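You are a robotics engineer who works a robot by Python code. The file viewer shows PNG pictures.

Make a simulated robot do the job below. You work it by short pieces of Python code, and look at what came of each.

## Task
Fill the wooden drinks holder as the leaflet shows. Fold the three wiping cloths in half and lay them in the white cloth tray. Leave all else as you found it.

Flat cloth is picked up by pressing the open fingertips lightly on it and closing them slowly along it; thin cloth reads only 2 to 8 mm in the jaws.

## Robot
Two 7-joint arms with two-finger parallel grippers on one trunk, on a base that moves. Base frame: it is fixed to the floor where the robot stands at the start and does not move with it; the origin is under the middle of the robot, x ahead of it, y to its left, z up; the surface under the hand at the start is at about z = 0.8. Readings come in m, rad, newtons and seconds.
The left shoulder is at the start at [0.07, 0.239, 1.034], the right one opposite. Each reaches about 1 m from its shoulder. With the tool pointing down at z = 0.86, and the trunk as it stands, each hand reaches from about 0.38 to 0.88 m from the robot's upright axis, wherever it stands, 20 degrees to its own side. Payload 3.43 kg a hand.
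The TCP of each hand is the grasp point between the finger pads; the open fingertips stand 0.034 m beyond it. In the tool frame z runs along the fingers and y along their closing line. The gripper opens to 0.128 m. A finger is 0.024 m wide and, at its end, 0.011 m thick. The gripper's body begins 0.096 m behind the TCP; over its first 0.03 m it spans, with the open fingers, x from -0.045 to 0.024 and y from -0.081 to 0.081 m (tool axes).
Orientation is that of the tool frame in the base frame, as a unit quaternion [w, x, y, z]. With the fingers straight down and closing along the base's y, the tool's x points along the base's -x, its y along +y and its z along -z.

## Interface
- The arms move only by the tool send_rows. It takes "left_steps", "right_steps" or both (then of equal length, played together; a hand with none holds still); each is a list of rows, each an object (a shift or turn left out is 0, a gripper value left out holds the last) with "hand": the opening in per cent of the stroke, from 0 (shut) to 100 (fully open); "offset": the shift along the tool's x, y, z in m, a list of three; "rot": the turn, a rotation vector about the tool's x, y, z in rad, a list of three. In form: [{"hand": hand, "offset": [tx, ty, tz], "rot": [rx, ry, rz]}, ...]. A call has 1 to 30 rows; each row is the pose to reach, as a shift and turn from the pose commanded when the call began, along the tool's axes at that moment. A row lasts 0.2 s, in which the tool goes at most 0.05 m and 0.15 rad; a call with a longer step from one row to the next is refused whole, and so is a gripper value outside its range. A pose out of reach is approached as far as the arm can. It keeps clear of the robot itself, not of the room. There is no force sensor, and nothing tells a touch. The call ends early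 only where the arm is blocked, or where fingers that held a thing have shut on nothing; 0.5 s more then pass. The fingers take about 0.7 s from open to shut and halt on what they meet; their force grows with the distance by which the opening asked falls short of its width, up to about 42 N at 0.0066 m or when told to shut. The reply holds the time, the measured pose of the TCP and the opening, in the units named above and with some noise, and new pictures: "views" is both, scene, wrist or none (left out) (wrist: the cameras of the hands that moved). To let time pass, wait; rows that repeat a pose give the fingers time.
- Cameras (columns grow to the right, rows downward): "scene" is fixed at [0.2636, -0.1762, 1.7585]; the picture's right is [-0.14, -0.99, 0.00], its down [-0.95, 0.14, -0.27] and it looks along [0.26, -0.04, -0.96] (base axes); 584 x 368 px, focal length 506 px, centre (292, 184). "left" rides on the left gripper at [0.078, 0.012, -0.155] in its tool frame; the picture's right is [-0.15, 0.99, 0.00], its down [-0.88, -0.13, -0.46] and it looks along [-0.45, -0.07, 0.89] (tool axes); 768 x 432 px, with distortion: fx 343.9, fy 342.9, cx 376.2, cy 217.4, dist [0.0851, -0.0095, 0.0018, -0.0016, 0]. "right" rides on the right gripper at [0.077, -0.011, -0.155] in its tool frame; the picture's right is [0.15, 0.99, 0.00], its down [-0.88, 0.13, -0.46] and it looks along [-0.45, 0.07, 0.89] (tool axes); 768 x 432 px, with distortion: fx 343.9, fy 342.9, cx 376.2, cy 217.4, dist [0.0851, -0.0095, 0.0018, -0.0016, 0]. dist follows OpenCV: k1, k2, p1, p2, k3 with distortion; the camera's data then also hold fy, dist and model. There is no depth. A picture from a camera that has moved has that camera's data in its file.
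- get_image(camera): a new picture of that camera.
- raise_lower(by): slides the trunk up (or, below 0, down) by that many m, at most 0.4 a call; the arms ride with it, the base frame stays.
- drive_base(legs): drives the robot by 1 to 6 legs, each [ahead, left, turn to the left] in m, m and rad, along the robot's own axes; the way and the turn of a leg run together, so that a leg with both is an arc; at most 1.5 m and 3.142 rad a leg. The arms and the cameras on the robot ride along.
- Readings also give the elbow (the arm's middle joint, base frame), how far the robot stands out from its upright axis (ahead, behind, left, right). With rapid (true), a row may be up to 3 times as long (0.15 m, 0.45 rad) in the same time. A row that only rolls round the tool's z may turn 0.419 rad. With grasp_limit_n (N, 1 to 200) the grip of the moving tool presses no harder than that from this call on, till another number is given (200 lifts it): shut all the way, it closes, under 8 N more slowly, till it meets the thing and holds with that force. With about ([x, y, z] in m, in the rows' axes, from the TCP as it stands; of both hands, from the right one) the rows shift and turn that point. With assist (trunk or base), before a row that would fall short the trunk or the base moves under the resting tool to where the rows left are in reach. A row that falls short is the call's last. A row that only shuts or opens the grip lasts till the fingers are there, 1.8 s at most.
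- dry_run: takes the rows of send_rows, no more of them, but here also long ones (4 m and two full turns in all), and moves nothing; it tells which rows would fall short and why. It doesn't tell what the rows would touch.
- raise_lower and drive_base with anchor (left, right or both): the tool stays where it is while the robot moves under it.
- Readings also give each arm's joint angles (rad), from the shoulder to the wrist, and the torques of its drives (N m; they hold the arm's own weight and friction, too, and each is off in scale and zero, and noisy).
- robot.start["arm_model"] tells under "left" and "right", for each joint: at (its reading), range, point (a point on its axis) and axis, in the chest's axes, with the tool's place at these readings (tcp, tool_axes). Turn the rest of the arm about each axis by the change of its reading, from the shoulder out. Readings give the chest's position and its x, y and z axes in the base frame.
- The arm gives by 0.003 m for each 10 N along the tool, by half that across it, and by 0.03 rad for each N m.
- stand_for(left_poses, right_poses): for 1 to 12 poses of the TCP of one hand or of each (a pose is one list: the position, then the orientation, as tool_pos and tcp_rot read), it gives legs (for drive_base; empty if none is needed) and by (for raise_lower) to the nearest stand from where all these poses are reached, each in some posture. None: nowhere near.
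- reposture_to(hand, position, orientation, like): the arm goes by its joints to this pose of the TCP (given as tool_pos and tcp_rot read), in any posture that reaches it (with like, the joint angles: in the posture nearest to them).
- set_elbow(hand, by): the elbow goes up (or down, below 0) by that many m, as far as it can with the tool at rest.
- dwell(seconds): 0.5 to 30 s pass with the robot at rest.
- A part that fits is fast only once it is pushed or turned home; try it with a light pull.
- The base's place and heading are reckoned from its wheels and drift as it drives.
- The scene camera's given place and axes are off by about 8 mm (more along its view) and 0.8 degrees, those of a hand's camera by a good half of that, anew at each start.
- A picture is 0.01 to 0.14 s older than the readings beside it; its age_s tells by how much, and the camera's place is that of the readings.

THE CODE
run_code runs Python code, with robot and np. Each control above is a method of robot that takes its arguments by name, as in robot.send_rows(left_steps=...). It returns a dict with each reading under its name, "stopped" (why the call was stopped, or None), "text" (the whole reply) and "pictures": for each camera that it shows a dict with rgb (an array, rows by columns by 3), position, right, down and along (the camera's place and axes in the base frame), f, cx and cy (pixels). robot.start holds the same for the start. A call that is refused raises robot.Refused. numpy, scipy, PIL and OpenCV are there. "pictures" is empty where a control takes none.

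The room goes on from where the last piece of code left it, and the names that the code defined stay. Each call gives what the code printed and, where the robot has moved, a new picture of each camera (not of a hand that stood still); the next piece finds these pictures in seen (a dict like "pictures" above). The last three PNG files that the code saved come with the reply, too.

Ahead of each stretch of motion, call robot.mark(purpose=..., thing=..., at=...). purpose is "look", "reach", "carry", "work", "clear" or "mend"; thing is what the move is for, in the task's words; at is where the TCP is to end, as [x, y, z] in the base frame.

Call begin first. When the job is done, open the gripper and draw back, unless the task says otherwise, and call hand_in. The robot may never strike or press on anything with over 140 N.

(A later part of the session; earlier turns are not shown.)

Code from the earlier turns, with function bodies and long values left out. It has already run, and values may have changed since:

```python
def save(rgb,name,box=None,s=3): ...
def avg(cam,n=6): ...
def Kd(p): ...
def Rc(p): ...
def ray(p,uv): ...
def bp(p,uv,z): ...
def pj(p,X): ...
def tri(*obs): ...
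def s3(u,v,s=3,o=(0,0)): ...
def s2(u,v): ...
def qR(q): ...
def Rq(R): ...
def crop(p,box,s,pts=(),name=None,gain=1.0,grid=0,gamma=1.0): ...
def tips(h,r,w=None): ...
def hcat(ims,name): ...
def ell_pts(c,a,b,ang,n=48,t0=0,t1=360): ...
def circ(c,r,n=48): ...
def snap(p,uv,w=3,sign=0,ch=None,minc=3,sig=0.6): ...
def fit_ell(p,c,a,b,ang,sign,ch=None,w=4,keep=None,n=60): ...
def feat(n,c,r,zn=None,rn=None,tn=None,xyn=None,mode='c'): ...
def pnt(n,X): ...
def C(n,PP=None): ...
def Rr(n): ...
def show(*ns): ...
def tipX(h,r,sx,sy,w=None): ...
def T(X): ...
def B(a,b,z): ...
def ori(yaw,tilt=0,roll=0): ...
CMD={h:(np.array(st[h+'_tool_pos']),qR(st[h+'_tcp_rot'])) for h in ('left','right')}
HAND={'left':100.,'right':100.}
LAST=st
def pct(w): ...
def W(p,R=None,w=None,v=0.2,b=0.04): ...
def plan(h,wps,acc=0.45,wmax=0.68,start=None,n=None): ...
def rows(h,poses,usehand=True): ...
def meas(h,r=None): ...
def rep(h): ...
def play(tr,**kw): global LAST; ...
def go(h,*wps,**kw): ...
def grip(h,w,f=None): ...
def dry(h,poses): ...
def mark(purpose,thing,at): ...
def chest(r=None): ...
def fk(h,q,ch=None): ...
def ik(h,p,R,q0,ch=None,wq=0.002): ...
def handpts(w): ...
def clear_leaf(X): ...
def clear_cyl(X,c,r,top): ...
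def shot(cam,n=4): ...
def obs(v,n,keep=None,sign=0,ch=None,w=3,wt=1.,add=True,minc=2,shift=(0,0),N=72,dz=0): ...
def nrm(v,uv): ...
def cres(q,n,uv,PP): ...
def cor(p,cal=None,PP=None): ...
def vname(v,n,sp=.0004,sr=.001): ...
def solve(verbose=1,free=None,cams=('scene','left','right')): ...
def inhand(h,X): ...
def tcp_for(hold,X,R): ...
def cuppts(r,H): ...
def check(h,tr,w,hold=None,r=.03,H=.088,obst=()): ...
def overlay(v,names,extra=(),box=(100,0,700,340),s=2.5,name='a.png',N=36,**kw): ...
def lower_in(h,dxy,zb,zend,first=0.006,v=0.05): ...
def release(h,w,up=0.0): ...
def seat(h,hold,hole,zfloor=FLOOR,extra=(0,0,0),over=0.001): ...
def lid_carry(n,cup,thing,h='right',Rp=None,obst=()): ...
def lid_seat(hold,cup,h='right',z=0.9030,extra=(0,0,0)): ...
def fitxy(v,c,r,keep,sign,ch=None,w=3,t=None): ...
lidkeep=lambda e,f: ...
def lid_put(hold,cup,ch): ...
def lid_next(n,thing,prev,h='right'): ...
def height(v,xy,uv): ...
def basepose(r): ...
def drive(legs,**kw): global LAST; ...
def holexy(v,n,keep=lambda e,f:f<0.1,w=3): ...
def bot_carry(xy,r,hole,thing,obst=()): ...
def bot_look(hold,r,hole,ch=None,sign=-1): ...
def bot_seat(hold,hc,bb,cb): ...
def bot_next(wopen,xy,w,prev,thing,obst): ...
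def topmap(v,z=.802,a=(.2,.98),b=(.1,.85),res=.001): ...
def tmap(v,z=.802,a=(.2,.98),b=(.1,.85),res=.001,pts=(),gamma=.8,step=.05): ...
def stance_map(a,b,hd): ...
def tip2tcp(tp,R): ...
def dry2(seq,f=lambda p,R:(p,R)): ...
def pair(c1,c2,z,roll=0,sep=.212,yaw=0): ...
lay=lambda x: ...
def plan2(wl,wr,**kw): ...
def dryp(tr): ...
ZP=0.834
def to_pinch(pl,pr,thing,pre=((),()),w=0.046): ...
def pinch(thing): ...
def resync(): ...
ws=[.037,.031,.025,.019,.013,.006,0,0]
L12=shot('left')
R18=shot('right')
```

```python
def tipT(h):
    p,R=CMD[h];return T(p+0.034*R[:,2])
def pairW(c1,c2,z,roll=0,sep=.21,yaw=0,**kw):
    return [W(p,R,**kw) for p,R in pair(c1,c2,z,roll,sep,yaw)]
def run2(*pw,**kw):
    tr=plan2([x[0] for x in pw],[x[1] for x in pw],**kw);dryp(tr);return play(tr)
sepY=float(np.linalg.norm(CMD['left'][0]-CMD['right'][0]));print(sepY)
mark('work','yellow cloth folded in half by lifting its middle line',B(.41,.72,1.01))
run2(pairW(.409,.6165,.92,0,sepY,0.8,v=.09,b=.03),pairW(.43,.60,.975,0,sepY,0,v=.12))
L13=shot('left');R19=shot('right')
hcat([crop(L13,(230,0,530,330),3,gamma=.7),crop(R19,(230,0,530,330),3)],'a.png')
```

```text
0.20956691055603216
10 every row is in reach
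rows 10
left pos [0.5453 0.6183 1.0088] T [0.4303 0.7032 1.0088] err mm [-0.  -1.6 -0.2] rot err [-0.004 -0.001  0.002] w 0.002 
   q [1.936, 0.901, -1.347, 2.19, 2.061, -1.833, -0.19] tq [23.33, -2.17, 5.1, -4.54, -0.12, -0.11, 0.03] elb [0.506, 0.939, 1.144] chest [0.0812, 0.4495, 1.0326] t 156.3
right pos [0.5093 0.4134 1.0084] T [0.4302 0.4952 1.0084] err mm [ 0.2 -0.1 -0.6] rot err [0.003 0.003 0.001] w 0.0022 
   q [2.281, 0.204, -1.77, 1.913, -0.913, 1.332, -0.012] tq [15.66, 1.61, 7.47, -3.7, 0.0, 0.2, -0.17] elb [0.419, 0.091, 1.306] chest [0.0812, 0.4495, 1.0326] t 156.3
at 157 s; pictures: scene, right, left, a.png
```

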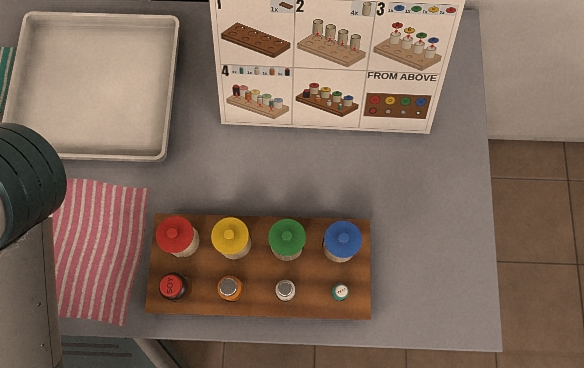

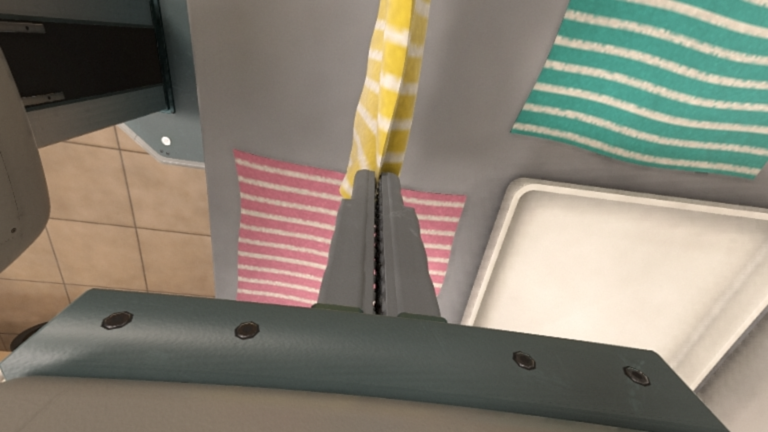

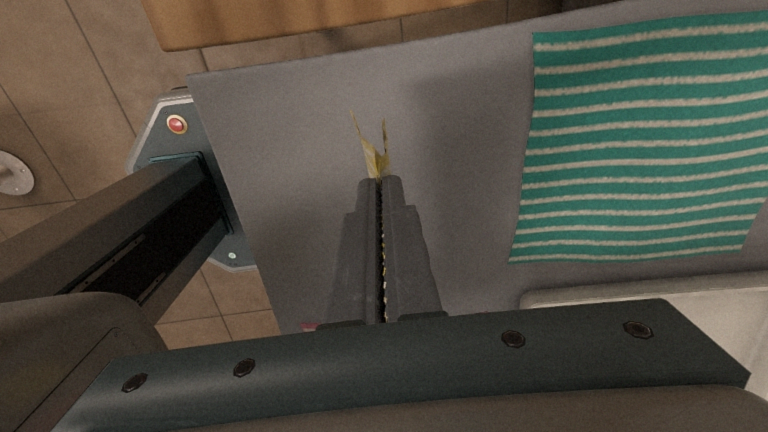

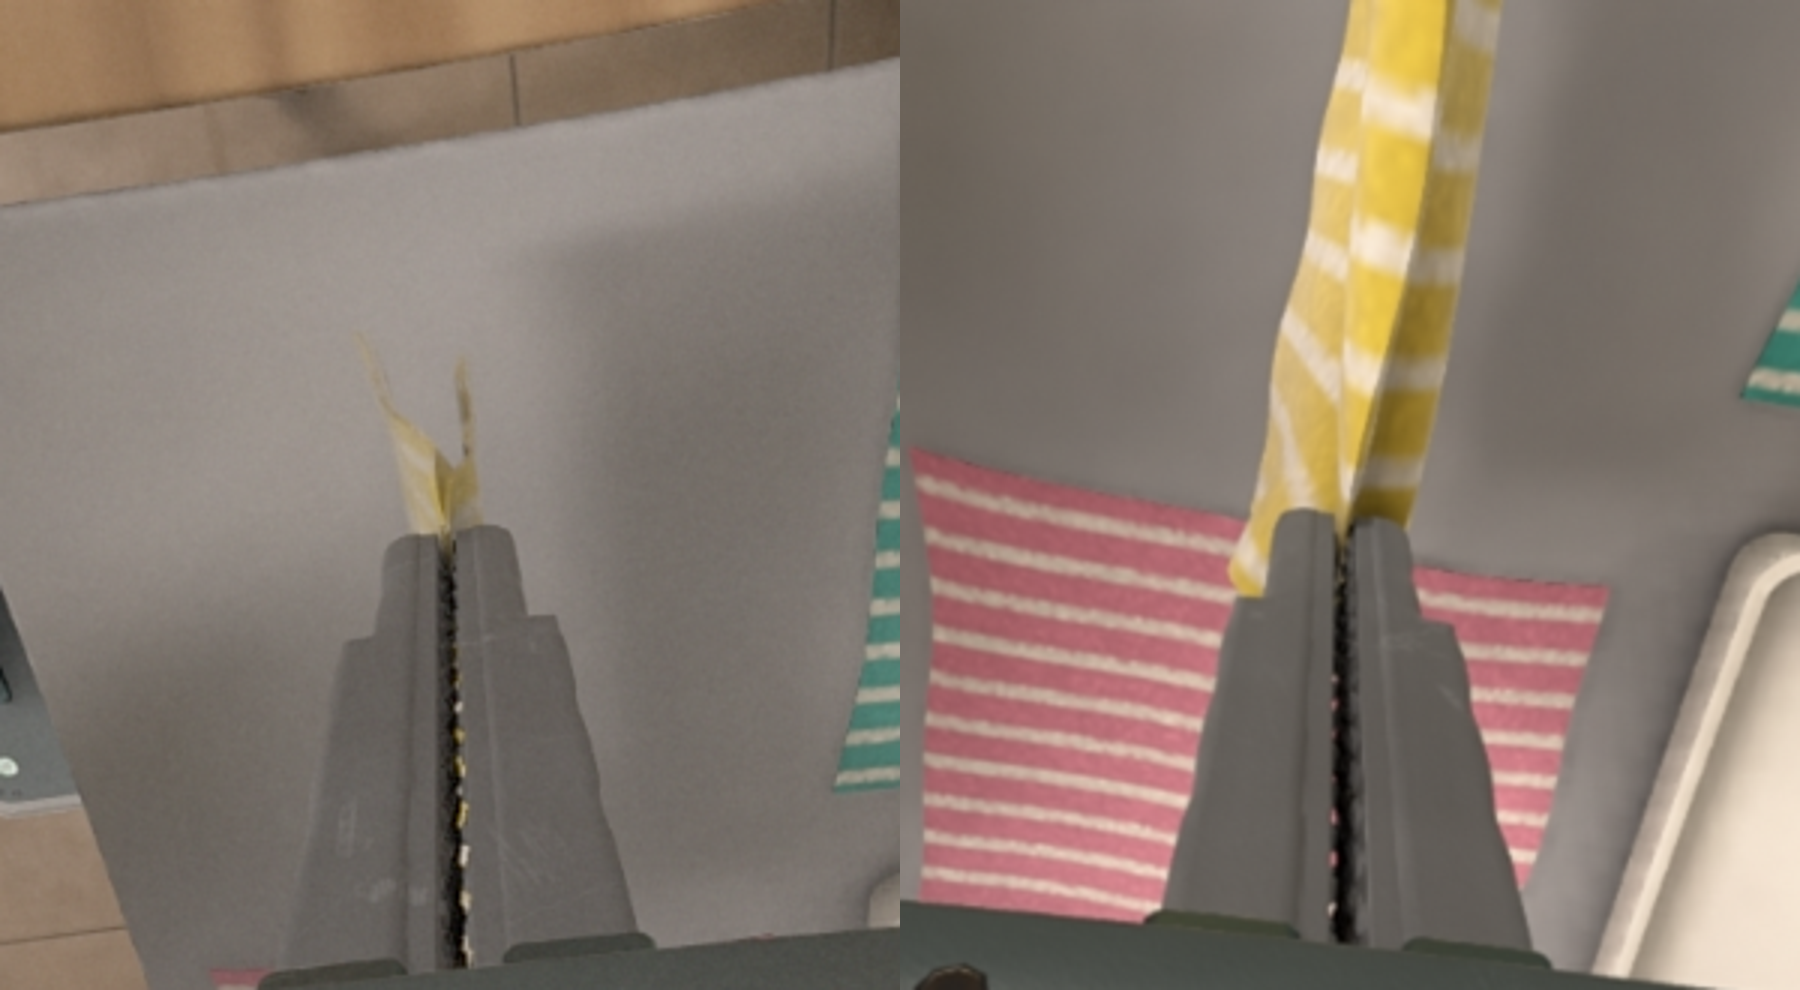

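```python
TC=0.307;LEAN=-38
mark('carry','folded yellow cloth to the white tray',pair(.755,TC,.817,LEAN,sepY)[0][0])
run2(pairW(.82,TC+.01,.975,-30,sepY,v=.18,b=.06),pairW(.862,TC,.955,LEAN,sepY,v=.08))
L14=shot('left');R20=shot('right');S20=shot('scene')
tmap(L13,b=(.46,.8),a=(.55,.89),res=.0004,step=.02).save('b.png')
def profile(v,c2,**kw):
    q=cor(v);return [pj(q,B(a,c2,z)) for a,z in [(a,.805) for a in np.arange(.6,.889,.02)]+[(.889,z) for z in(.805,.82,.835)]]
hcat([crop(L14,(200,0,620,330),2.2,profile(L14,.437),gamma=.7),crop(R20,(200,0,620,330),2.2,profile(R20,.30))],'a.png')
```

```text
17 every row is in reach
rows 17
left pos [0.8997 0.2584 0.9816] T [0.8415 0.41   0.9816] err mm [ 0.1 -1.9 -0.2] rot err [-0.002  0.003  0.001] w 0.002 
   q [1.803, 0.033, -1.597, 1.038, 1.211, -1.319, -0.513] tq [37.92, 2.63, 4.78, -2.45, -0.89, 0.12, 0.01] elb [0.596, 0.583, 1.131] chest [0.0824, 0.4468, 1.0327] t 161.9
right pos [0.864 0.053 0.981] T [0.8418 0.2015 0.981 ] err mm [ 0.6 -0.8 -0.8] rot err [ 0.003  0.004 -0.001] w 0.0022 
   q [2.028, 0.572, -2.005, 1.365, -1.646, 1.002, -0.714] tq [21.83, -3.08, 9.09, -2.76, -0.75, -0.24, -0.18] elb [0.409, -0.062, 1.187] chest [0.0824, 0.4468, 1.0327] t 161.9
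at 162 s; pictures: scene, right, left, b.png, a.png
```

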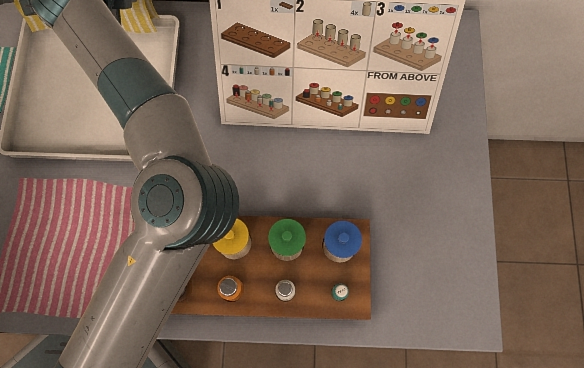

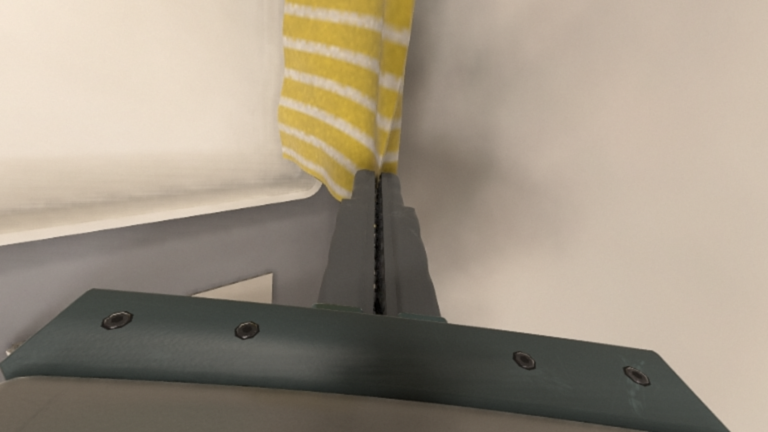

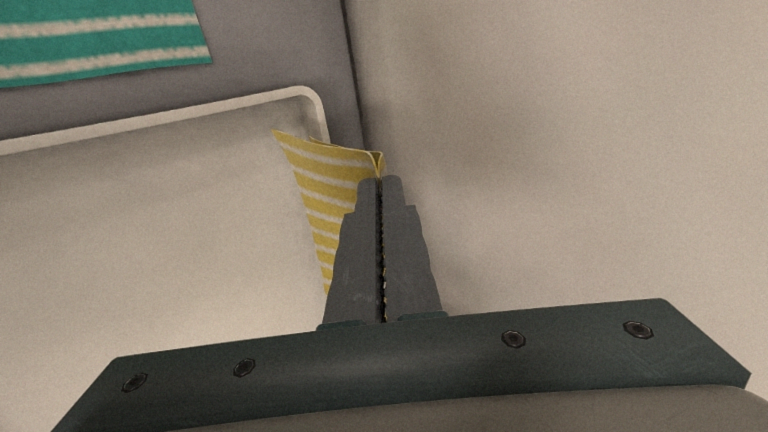

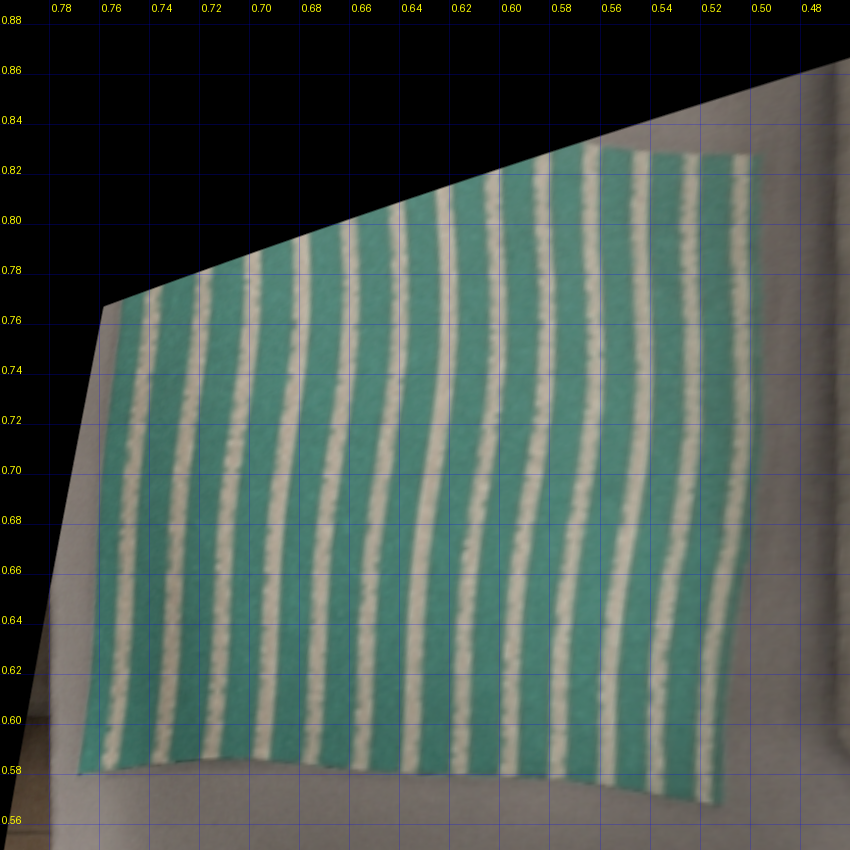

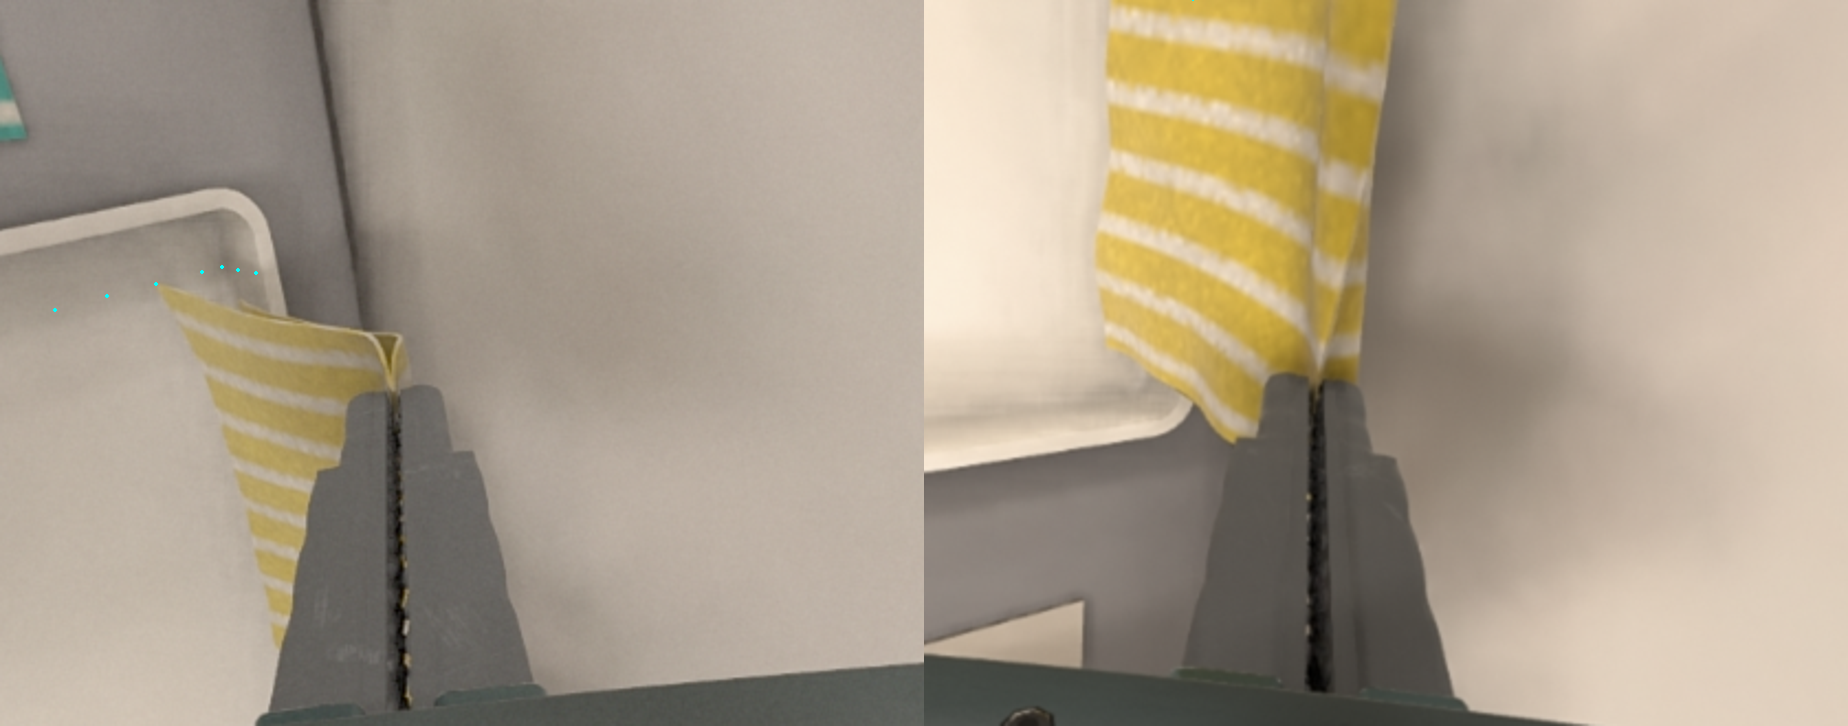

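```python
q=cor(L14);print([T(bp(q,(272,130),z)) for z in(.84,.85)],[T(bp(q,(311,138),z)) for z in(.84,.85)],[T(bp(cor(R20),(282,157),z)) for z in(.84,.85)])
run2(pairW(.860,TC,.917,LEAN,sepY,v=.06,b=.01),pairW(.828,TC,.906,LEAN,sepY,v=.05,b=.015),pairW(.792,TC,.872,LEAN,sepY,v=.06))
L15=shot('left');R21=shot('right')
hcat([crop(L15,(200,0,620,330),2.2,gamma=.7),crop(R21,(200,0,620,330),2.2)],'a.png')
```

```text
[array([0.8482, 0.4424, 0.84  ]), array([0.8446, 0.4443, 0.85  ])] [array([0.8789, 0.428 , 0.84  ]), array([0.8742, 0.4304, 0.85  ])] [array([0.8569, 0.1855, 0.84  ]), array([0.8523, 0.1892, 0.85  ])]
11 every row is in reach
rows 11
left pos [0.8304 0.2709 0.8982] T [0.7711 0.4103 0.8982] err mm [-0.2 -1.5 -0.6] rot err [-0.002  0.003  0.001] w 0.002 
   q [1.731, 0.14, -1.667, 1.428, 1.089, -1.349, -0.204] tq [36.18, 2.38, 6.37, -2.37, -0.76, -0.06, -0.11] elb [0.609, 0.628, 1.099] chest [0.0821, 0.4469, 1.0326] t 165.1
right pos [0.795  0.0657 0.8979] T [0.7717 0.2021 0.8979] err mm [ 0.6 -0.2 -0.9] rot err [ 0.003  0.004 -0.001] w 0.0022 
   q [2.005, 0.691, -2.086, 1.71, -1.892, 0.956, -0.398] tq [19.72, -3.81, 9.58, -2.03, -0.84, 0.05, -0.11] elb [0.381, -0.101, 1.165] chest [0.0821, 0.4469, 1.0326] t 165.1
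at 165 s; pictures: scene, right, left, a.png
```

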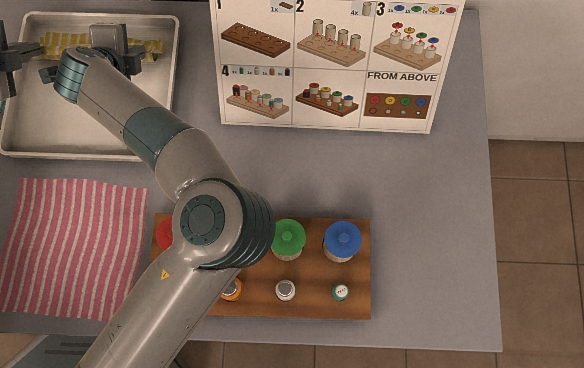

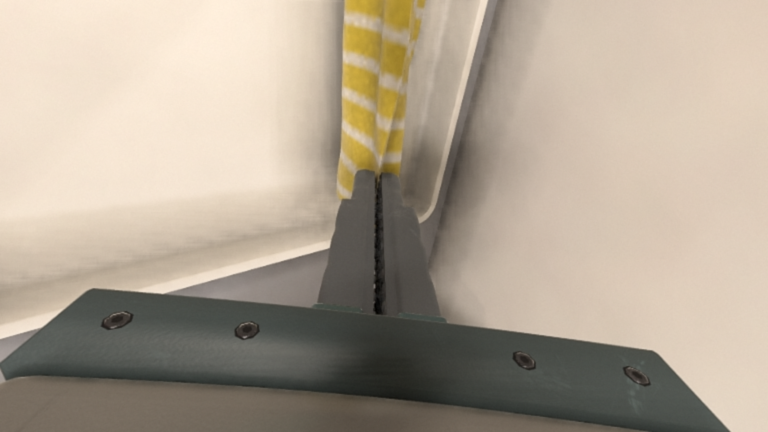

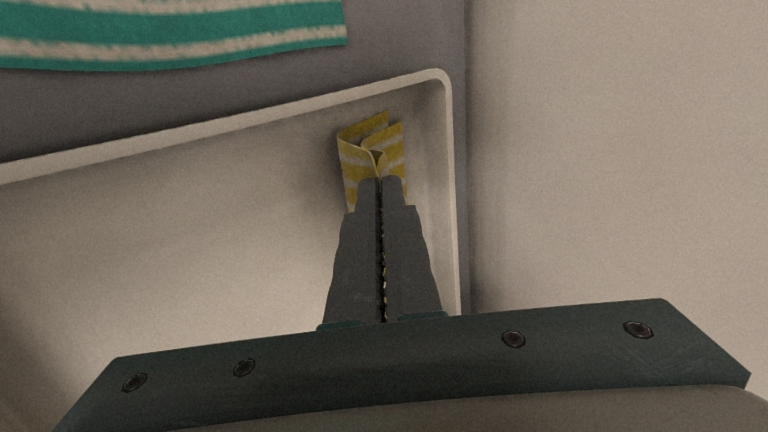

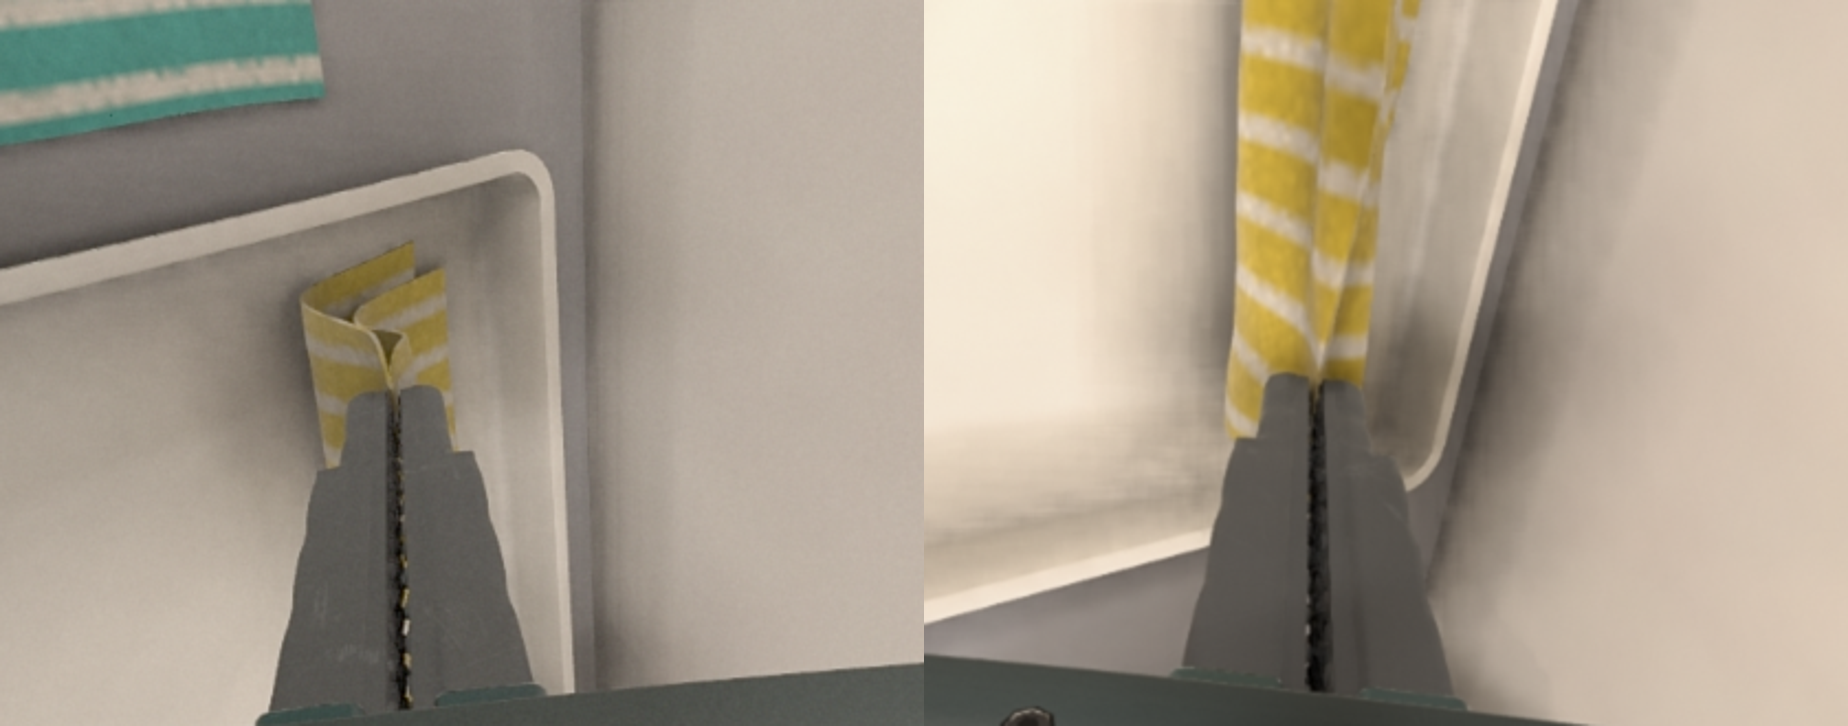

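```python
q=cor(L15);eb,et=T(bp(q,(388,110),.806)),T(bp(q,(402,121),.808));print(eb,et)
xe=float(eb[0]-0.108);print(xe)
run2(pairW(xe+.012,TC,.832,LEAN,sepY,v=.06,b=.008),pairW(xe,TC,.818,LEAN,sepY,v=.04))
L16=shot('left');R22=shot('right')
hcat([crop(L16,(250,0,670,330),2.2,gamma=.7),crop(R22,(250,0,670,330),2.2)],'a.png')
```

```text
[0.856  0.4436 0.806 ] [0.8675 0.4324 0.808 ]
0.7480433791415076
7 every row is in reach
rows 7
left pos [0.7878 0.2787 0.8449] T [0.7278 0.4106 0.8449] err mm [ 0.5 -1.3  0.1] rot err [-0.002  0.003  0.001] w 0.002 
   q [1.682, 0.169, -1.719, 1.6, 1.004, -1.368, -0.04] tq [34.38, 1.63, 6.61, -2.08, -0.79, -0.14, -0.03] elb [0.613, 0.641, 1.075] chest [0.0819, 0.4469, 1.0319] t 166.9
right pos [0.7517 0.0733 0.8444] T [0.7277 0.2021 0.8444] err mm [ 0.6 -0.2 -0.4] rot err [ 0.005  0.002 -0.   ] w 0.0022 
   q [1.958, 0.745, -2.124, 1.88, -2.07, 0.963, -0.213] tq [18.35, -3.11, 9.42, -1.43, -0.93, 0.14, -0.11] elb [0.37, -0.119, 1.143] chest [0.0819, 0.4469, 1.0319] t 166.9
at 167 s; pictures: scene, right, left, a.png
```

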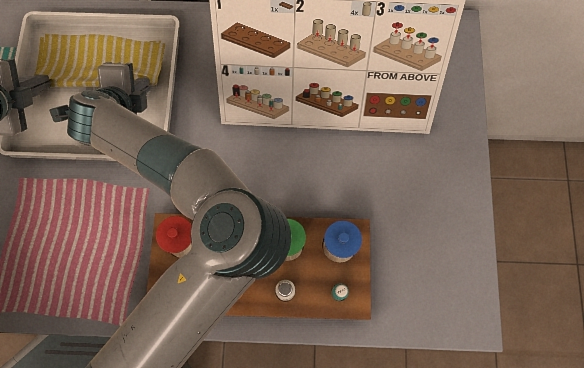

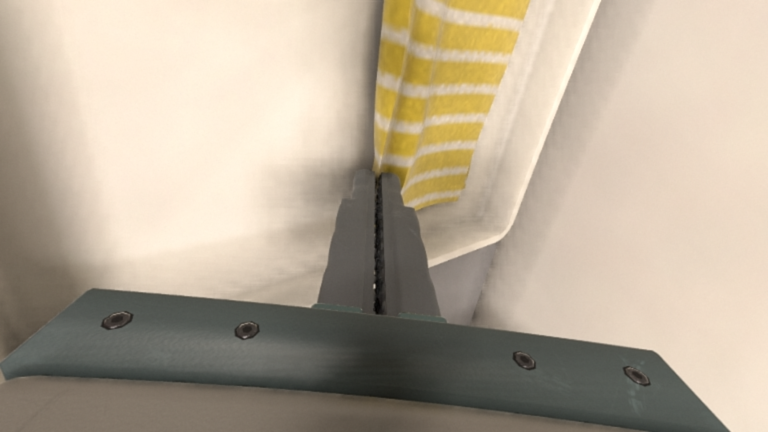

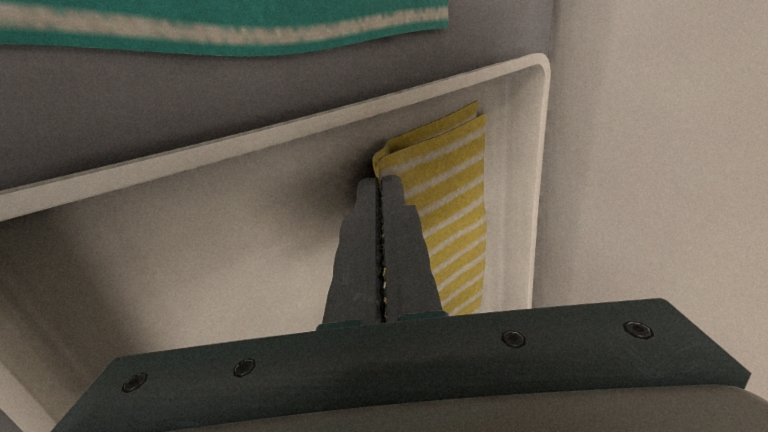

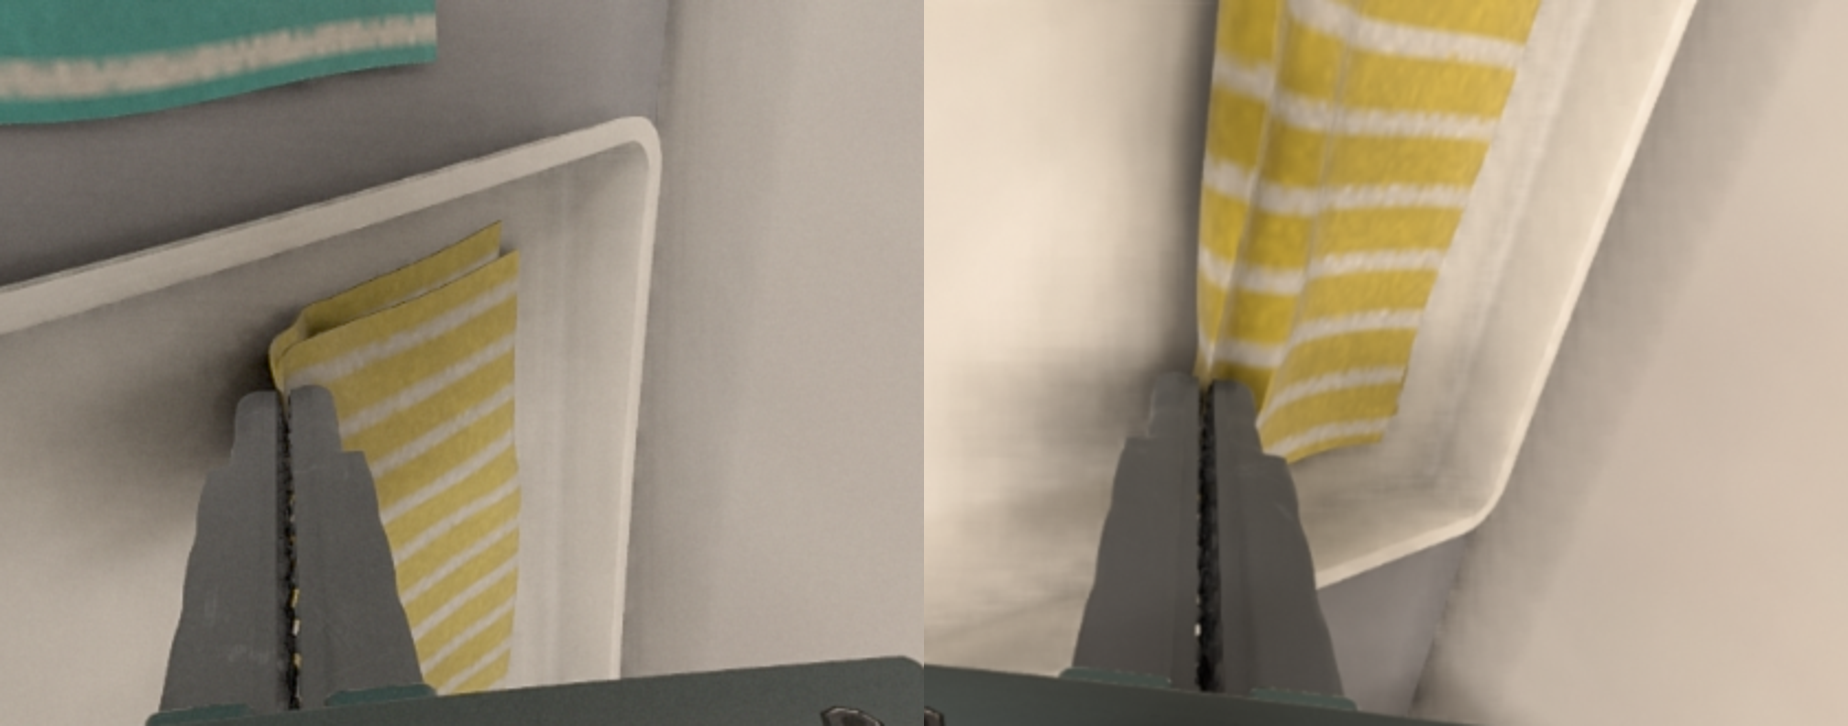

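```python
def let_go(thing,nxt):
    mark('clear',thing,CMD['left'][0]+B(-.03,0,.04))
    play({h:[(CMD[h][0]+[0,0,.004],CMD[h][1],pct(.020))] for h in('left','right')})
    return [[W(CMD[h][0]-0.03*CMD[h][1][:,2]+[0,0,.003],v=.07,b=.015),W(CMD[h][0]+B(-.03,0,.085),v=.15,b=.04)] for h in('left','right')]
pre=let_go('yellow cloth',None)
pl,pr=(.712,.733),(.699,.521)
R_=ori(-90-np.degrees(np.arctan2(pl[0]-pr[0],pl[1]-pr[1])))
tr=plan2(pre[0]+[W(B(*pl,.935),R_,.046)],pre[1]+[W(B(*pr,.935),R_,.046)]);dryp(tr)
mark('reach','teal cloth',B(*pl,ZP));play(tr)
L17=shot('left');R23=shot('right');S21=shot('scene')
hcat([tmap(L17,b=(.55,.8),a=(.55,.89),res=.0004,step=.02),tmap(R23,b=(.3,.62),a=(.55,.89),res=.0004,step=.02)],'a.png')
tmap(S21,z=.808,b=(.12,.5),a=(.56,.92),res=.0004,step=.02).save('b.png')
```

```text
rows 1
left pos [0.7877 0.2789 0.8484] T [0.7277 0.4108 0.8484] err mm [ 0.4 -1.1 -0.4] rot err [-0.     0.001  0.001] w 0.0199 
   q [1.686, 0.171, -1.714, 1.6, 1.011, -1.372, -0.045] tq [35.52, 1.88, 7.33, -1.9, -0.78, 0.04, -0.08] elb [0.613, 0.641, 1.077] chest [0.0818, 0.4469, 1.0318] t 167.6
right pos [0.7515 0.0733 0.8477] T [0.7275 0.202  0.8477] err mm [ 0.4 -0.2 -1.1] rot err [ 0.007  0.004 -0.001] w 0.0202 
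   q [1.963, 0.747, -2.121, 1.88, -2.059, 0.965, -0.22] tq [19.08, -3.96, 9.9, -1.49, -0.82, -0.03, -0.15] elb [0.369, -0.119, 1.144] chest [0.0818, 0.4469, 1.0318] t 167.6
13 every row is in reach
rows 13
left pos [0.8282 0.5973 0.9351] T [0.7125 0.7314 0.9351] err mm [ 0.3 -1.6  0.1] rot err [-0.002  0.003  0.001] w 0.0459 
   q [1.794, 0.606, -1.578, 1.272, 1.714, -1.737, -0.955] tq [34.52, -0.67, 6.35, -2.24, -0.13, 0.03, -0.04] elb [0.58, 0.825, 1.114] chest [0.0827, 0.4493, 1.0319] t 171.6
right pos [0.779  0.3921 0.9348] T [0.6995 0.5208 0.9348] err mm [ 0.5 -0.3 -0.2] rot err [ 0.002 -0.003 -0.003] w 0.0451 
   q [1.922, -0.028, -1.85, 0.977, -1.124, 1.532, -0.555] tq [22.8, 1.82, 7.35, -2.72, -0.04, 0.14, -0.21] elb [0.511, 0.175, 1.171] chest [0.0827, 0.4493, 1.0319] t 171.6
at 172 s; pictures: scene, right, left, a.png, b.png
```

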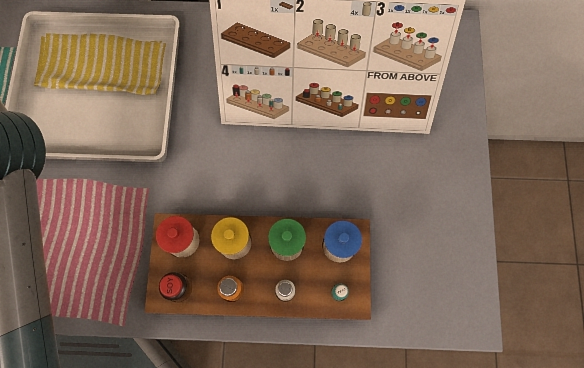

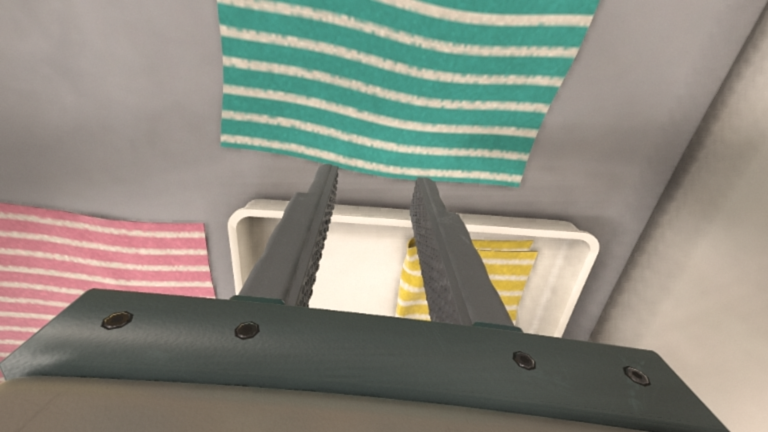

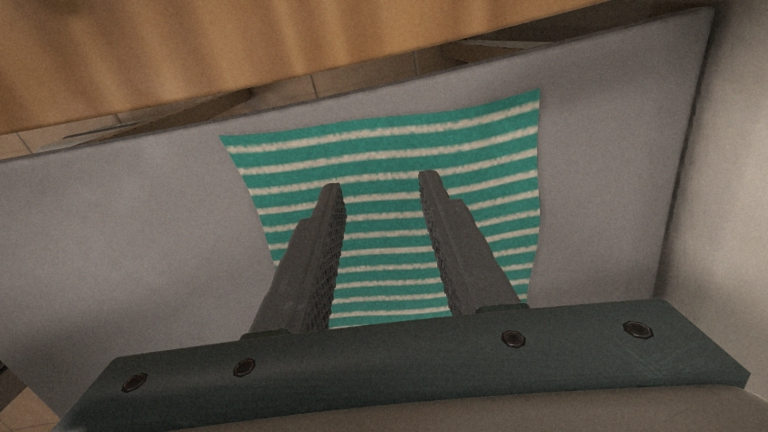

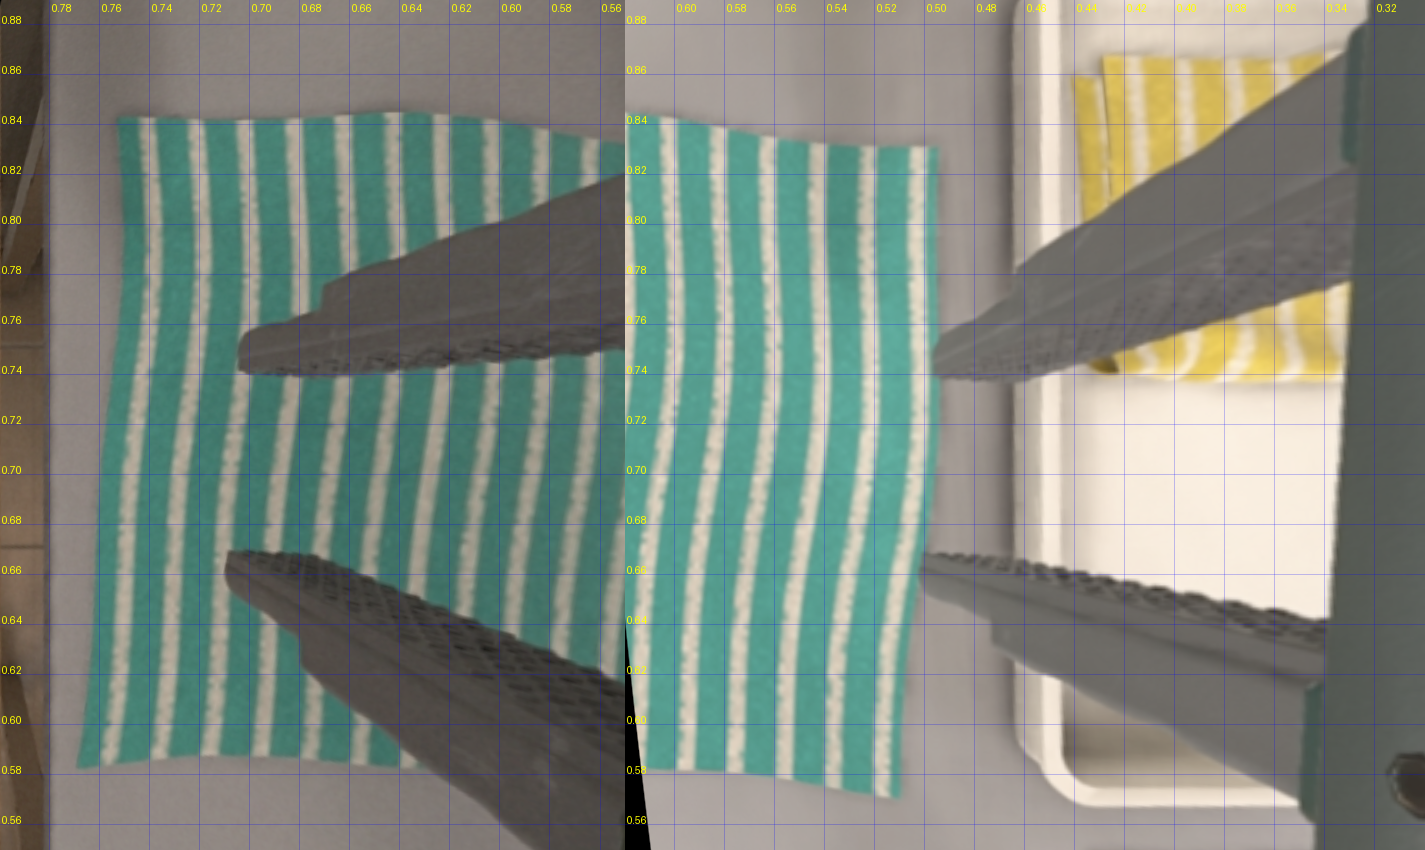

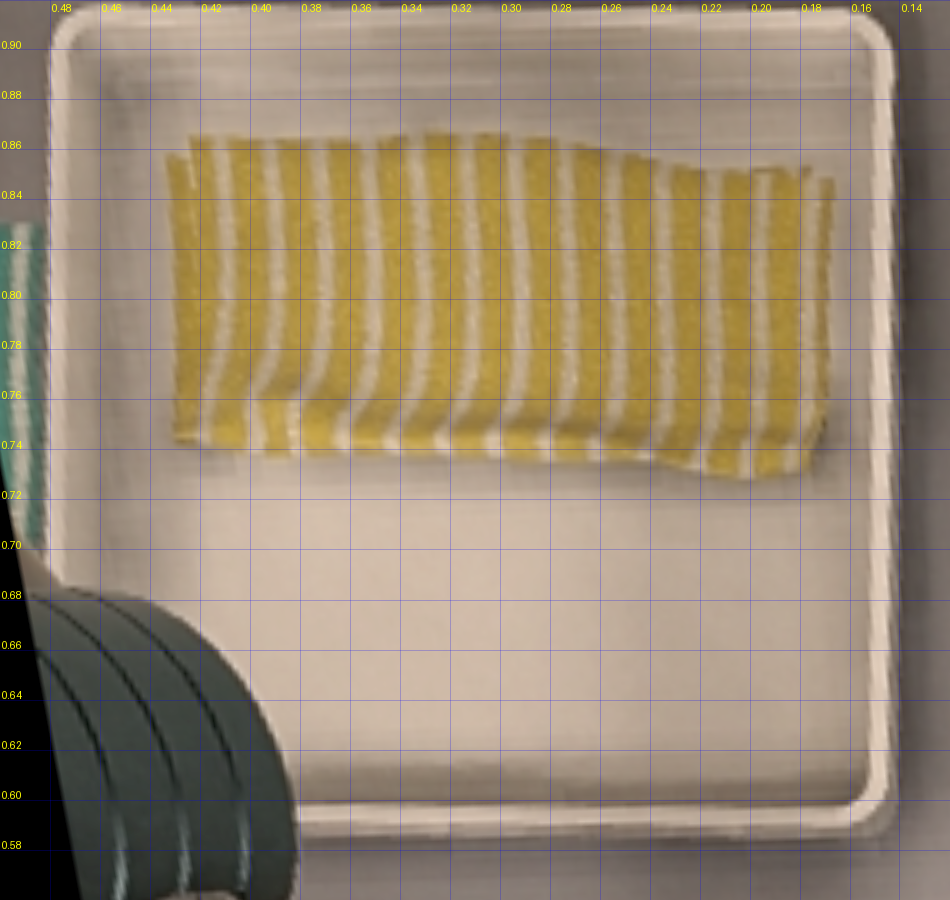

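```python
def pinch(thing):
    mark('work',thing,CMD['left'][0])
    for attempt in range(2):
        w0=max(LAST['left_width'],LAST['right_width'])
        ws=list(np.arange(w0-.0045,0.003,-.0045))+[0,0]
        zs=list(np.linspace(ZP+.0003,ZP-.0008,len(ws)-1))+[ZP-.0008]
        try:
            play({h:[(np.r_[CMD[h][0][:2],z],CMD[h][1],pct(w)) for w,z in zip(ws,zs)] for h in('left','right')});return
        except RuntimeError:
            if 'left the tool' not in str(LAST['stopped']) or attempt: raise
            resync()
def to_pinch(pl,pr,thing,pre=((),()),w=0.046):
    d=np.array(pl)-np.array(pr);yaw=-np.degrees(np.arctan2(d[0],d[1]));R=ori(-90+yaw);print('yaw',yaw,'sep',np.linalg.norm(d))
    wp=[list(q)+[W(B(*p,ZP+.045),R,w,b=.03),W(B(*p,ZP+.012),v=.1,b=.005),W(B(*p,ZP+.0004),v=.03)] for p,q in zip((pl,pr),pre)]
    tr=plan2(*wp);dryp(tr)
    mark('reach',thing,B(*pl,ZP));play(tr);return yaw
yawT=to_pinch((.7135,.7325),(.702,.522),'teal cloth')
pinch('teal cloth pinched on its middle line')
L18=shot('left');R24=shot('right')
hcat([tmap(L18,b=(.6,.8),a=(.55,.87),res=.0004,step=.02),tmap(R24,b=(.44,.64),a=(.55,.87),res=.0004,step=.02)],'a.png')
```

```text
yaw -3.127064649109477 sep 0.21081389897252983
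6 every row is in reach
rows 6
left pos [0.8296 0.5964 0.8359] T [0.7141 0.7308 0.8359] err mm [ 0.3 -1.8  1.5] rot err [-0.003 -0.002  0.002] w 0.0459 
   q [1.669, 0.632, -1.623, 1.34, 1.642, -1.585, -0.92] tq [33.53, 0.87, 6.1, -1.33, -0.2, -0.02, -0.13] elb [0.584, 0.835, 1.066] chest [0.0824, 0.4494, 1.032] t 173.2
right pos [0.7822 0.3926 0.8357] T [0.7026 0.5219 0.8357] err mm [ 0.6 -0.3  1.3] rot err [ 0.001 -0.002  0.   ] w 0.0451 
   q [1.806, -0.024, -1.922, 1.035, -1.185, 1.391, -0.531] tq [21.16, 0.49, 6.55, -1.76, 0.12, 0.08, -0.16] elb [0.525, 0.171, 1.121] chest [0.0824, 0.4494, 1.032] t 173.2
rows 11
left pos [0.8294 0.5963 0.8356] T [0.7139 0.7306 0.8356] err mm [ 0.1 -1.9  2.4] rot err [ 0.002 -0.006  0.002] w 0.0 
   q [1.667, 0.63, -1.623, 1.34, 1.637, -1.587, -0.918] tq [32.01, 0.25, 5.23, -1.31, -0.08, -0.02, 0.02] elb [0.584, 0.834, 1.065] chest [0.0816, 0.4494, 1.0319] t 176.4
right pos [0.7822 0.3926 0.8356] T [0.7026 0.5219 0.8356] err mm [ 0.6 -0.3  2.4] rot err [ 0.001 -0.002 -0.003] w 0.0022 
   q [1.805, -0.028, -1.922, 1.028, -1.183, 1.395, -0.532] tq [20.13, 0.3, 5.78, -1.86, -0.11, 0.07, -0.2] elb [0.525, 0.172, 1.12] chest [0.0816, 0.4494, 1.0319] t 176.4
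at 176 s; pictures: scene, right, left, a.png
```

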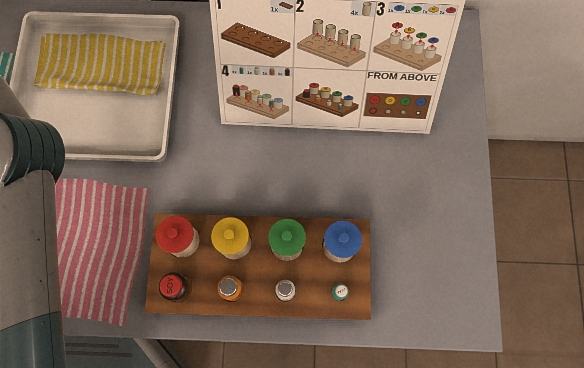

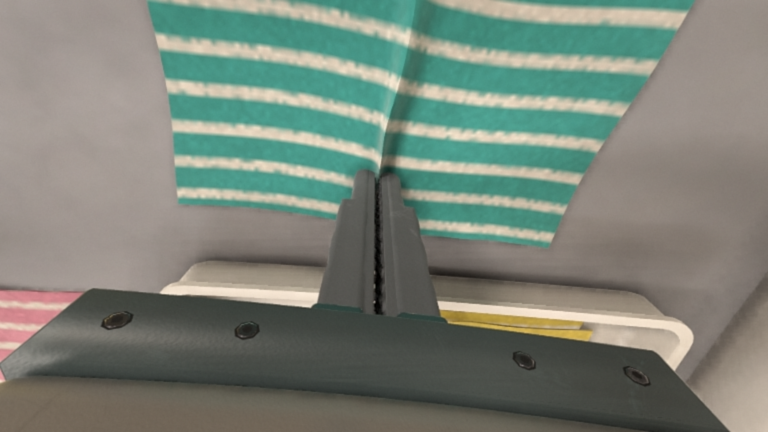

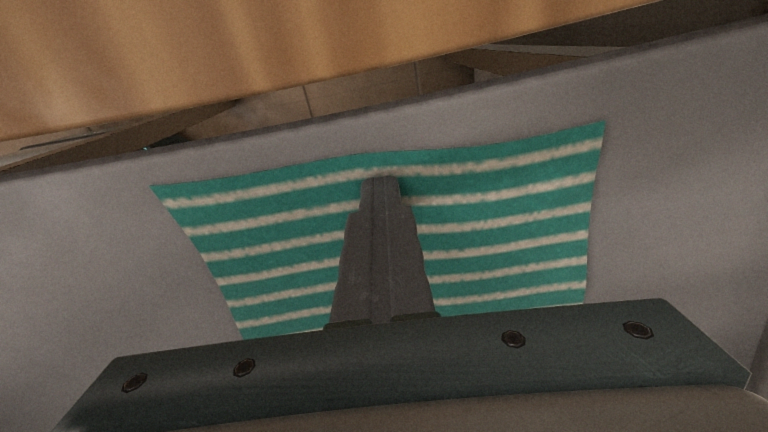

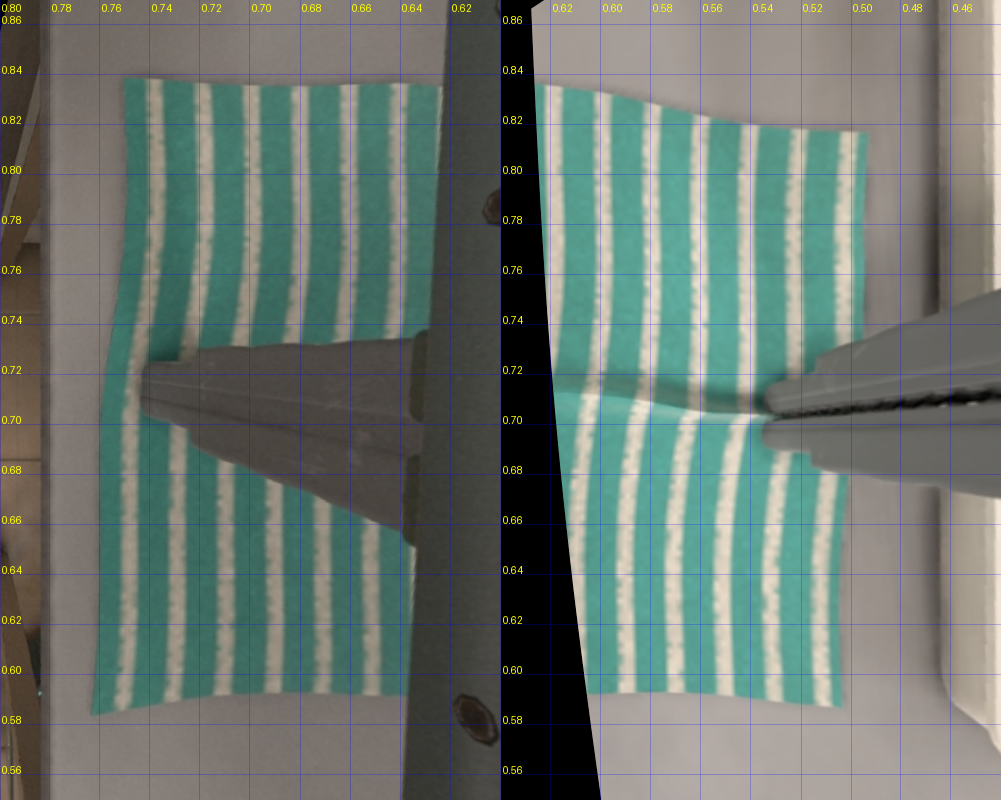

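```python
def step_close(hs,zs,ws=(.042,.036,.030,.024,.018,.012,.006,0)):
    for attempt in range(3):
        w0=max(LAST[h+'_width'] for h in hs);wl=[w for w in ws if w<w0-.003]
        try:
            play({h:[(np.r_[CMD[h][0][:2],z],CMD[h][1],pct(w)) for w in wl] for h,z in zip(hs,zs)});return
        except RuntimeError:
            if 'left the tool' not in str(LAST['stopped']) or attempt==2: raise
            for h in CMD: CMD[h]=meas(h)
            for h in hs: HAND[h]=pct(LAST[h+'_width'])
p0,R=CMD['left'];mark('mend','teal cloth, left pinch again',p0)
p0=np.r_[p0[:2],0]+B(-.0004,.001,0)
play({'left':[(p0+[0,0,.842],R,0.),(p0+[0,0,.846],R,pct(.025)),(p0+[0,0,.845],R,pct(.05)),(p0+[0,0,.840],R,pct(.05)),(p0+[0,0,.835],R,pct(.05)),(p0+[0,0,.8325],R,pct(.05))]})
step_close(['left'],[.8325],ws=(.044,.038,.032,.026,.020,.014,.007,0))
L18=shot('left');R24=shot('right')
hcat([tmap(L18,b=(.6,.8),a=(.55,.87),res=.0004,step=.02),tmap(R24,b=(.44,.64),a=(.55,.87),res=.0004,step=.02)],'a.png')
```

```text
rows 6
left pos [0.8291 0.5973 0.8357] T [0.7134 0.7316 0.8357] err mm [-0.  -2.   3.2] rot err [0.002 0.001 0.002] w 0.0501 
   q [1.663, 0.63, -1.616, 1.335, 1.637, -1.597, -0.922] tq [31.8, 0.18, 5.56, -0.57, 0.0, 0.21, -0.05] elb [0.584, 0.834, 1.064] chest [0.0818, 0.4495, 1.0319] t 177.8
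rows 8
left pos [0.8286 0.5974 0.8357] T [0.7129 0.7316 0.8357] err mm [-0.5 -1.9  3.2] rot err [-0.005 -0.004 -0.003] w 0.0025 
   q [1.66, 0.635, -1.611, 1.342, 1.634, -1.59, -0.923] tq [29.82, 0.65, 4.54, -1.37, -0.45, 0.09, -0.04] elb [0.583, 0.836, 1.063] chest [0.0813, 0.4493, 1.0319] t 181.3
at 181 s; pictures: scene, a.png
```

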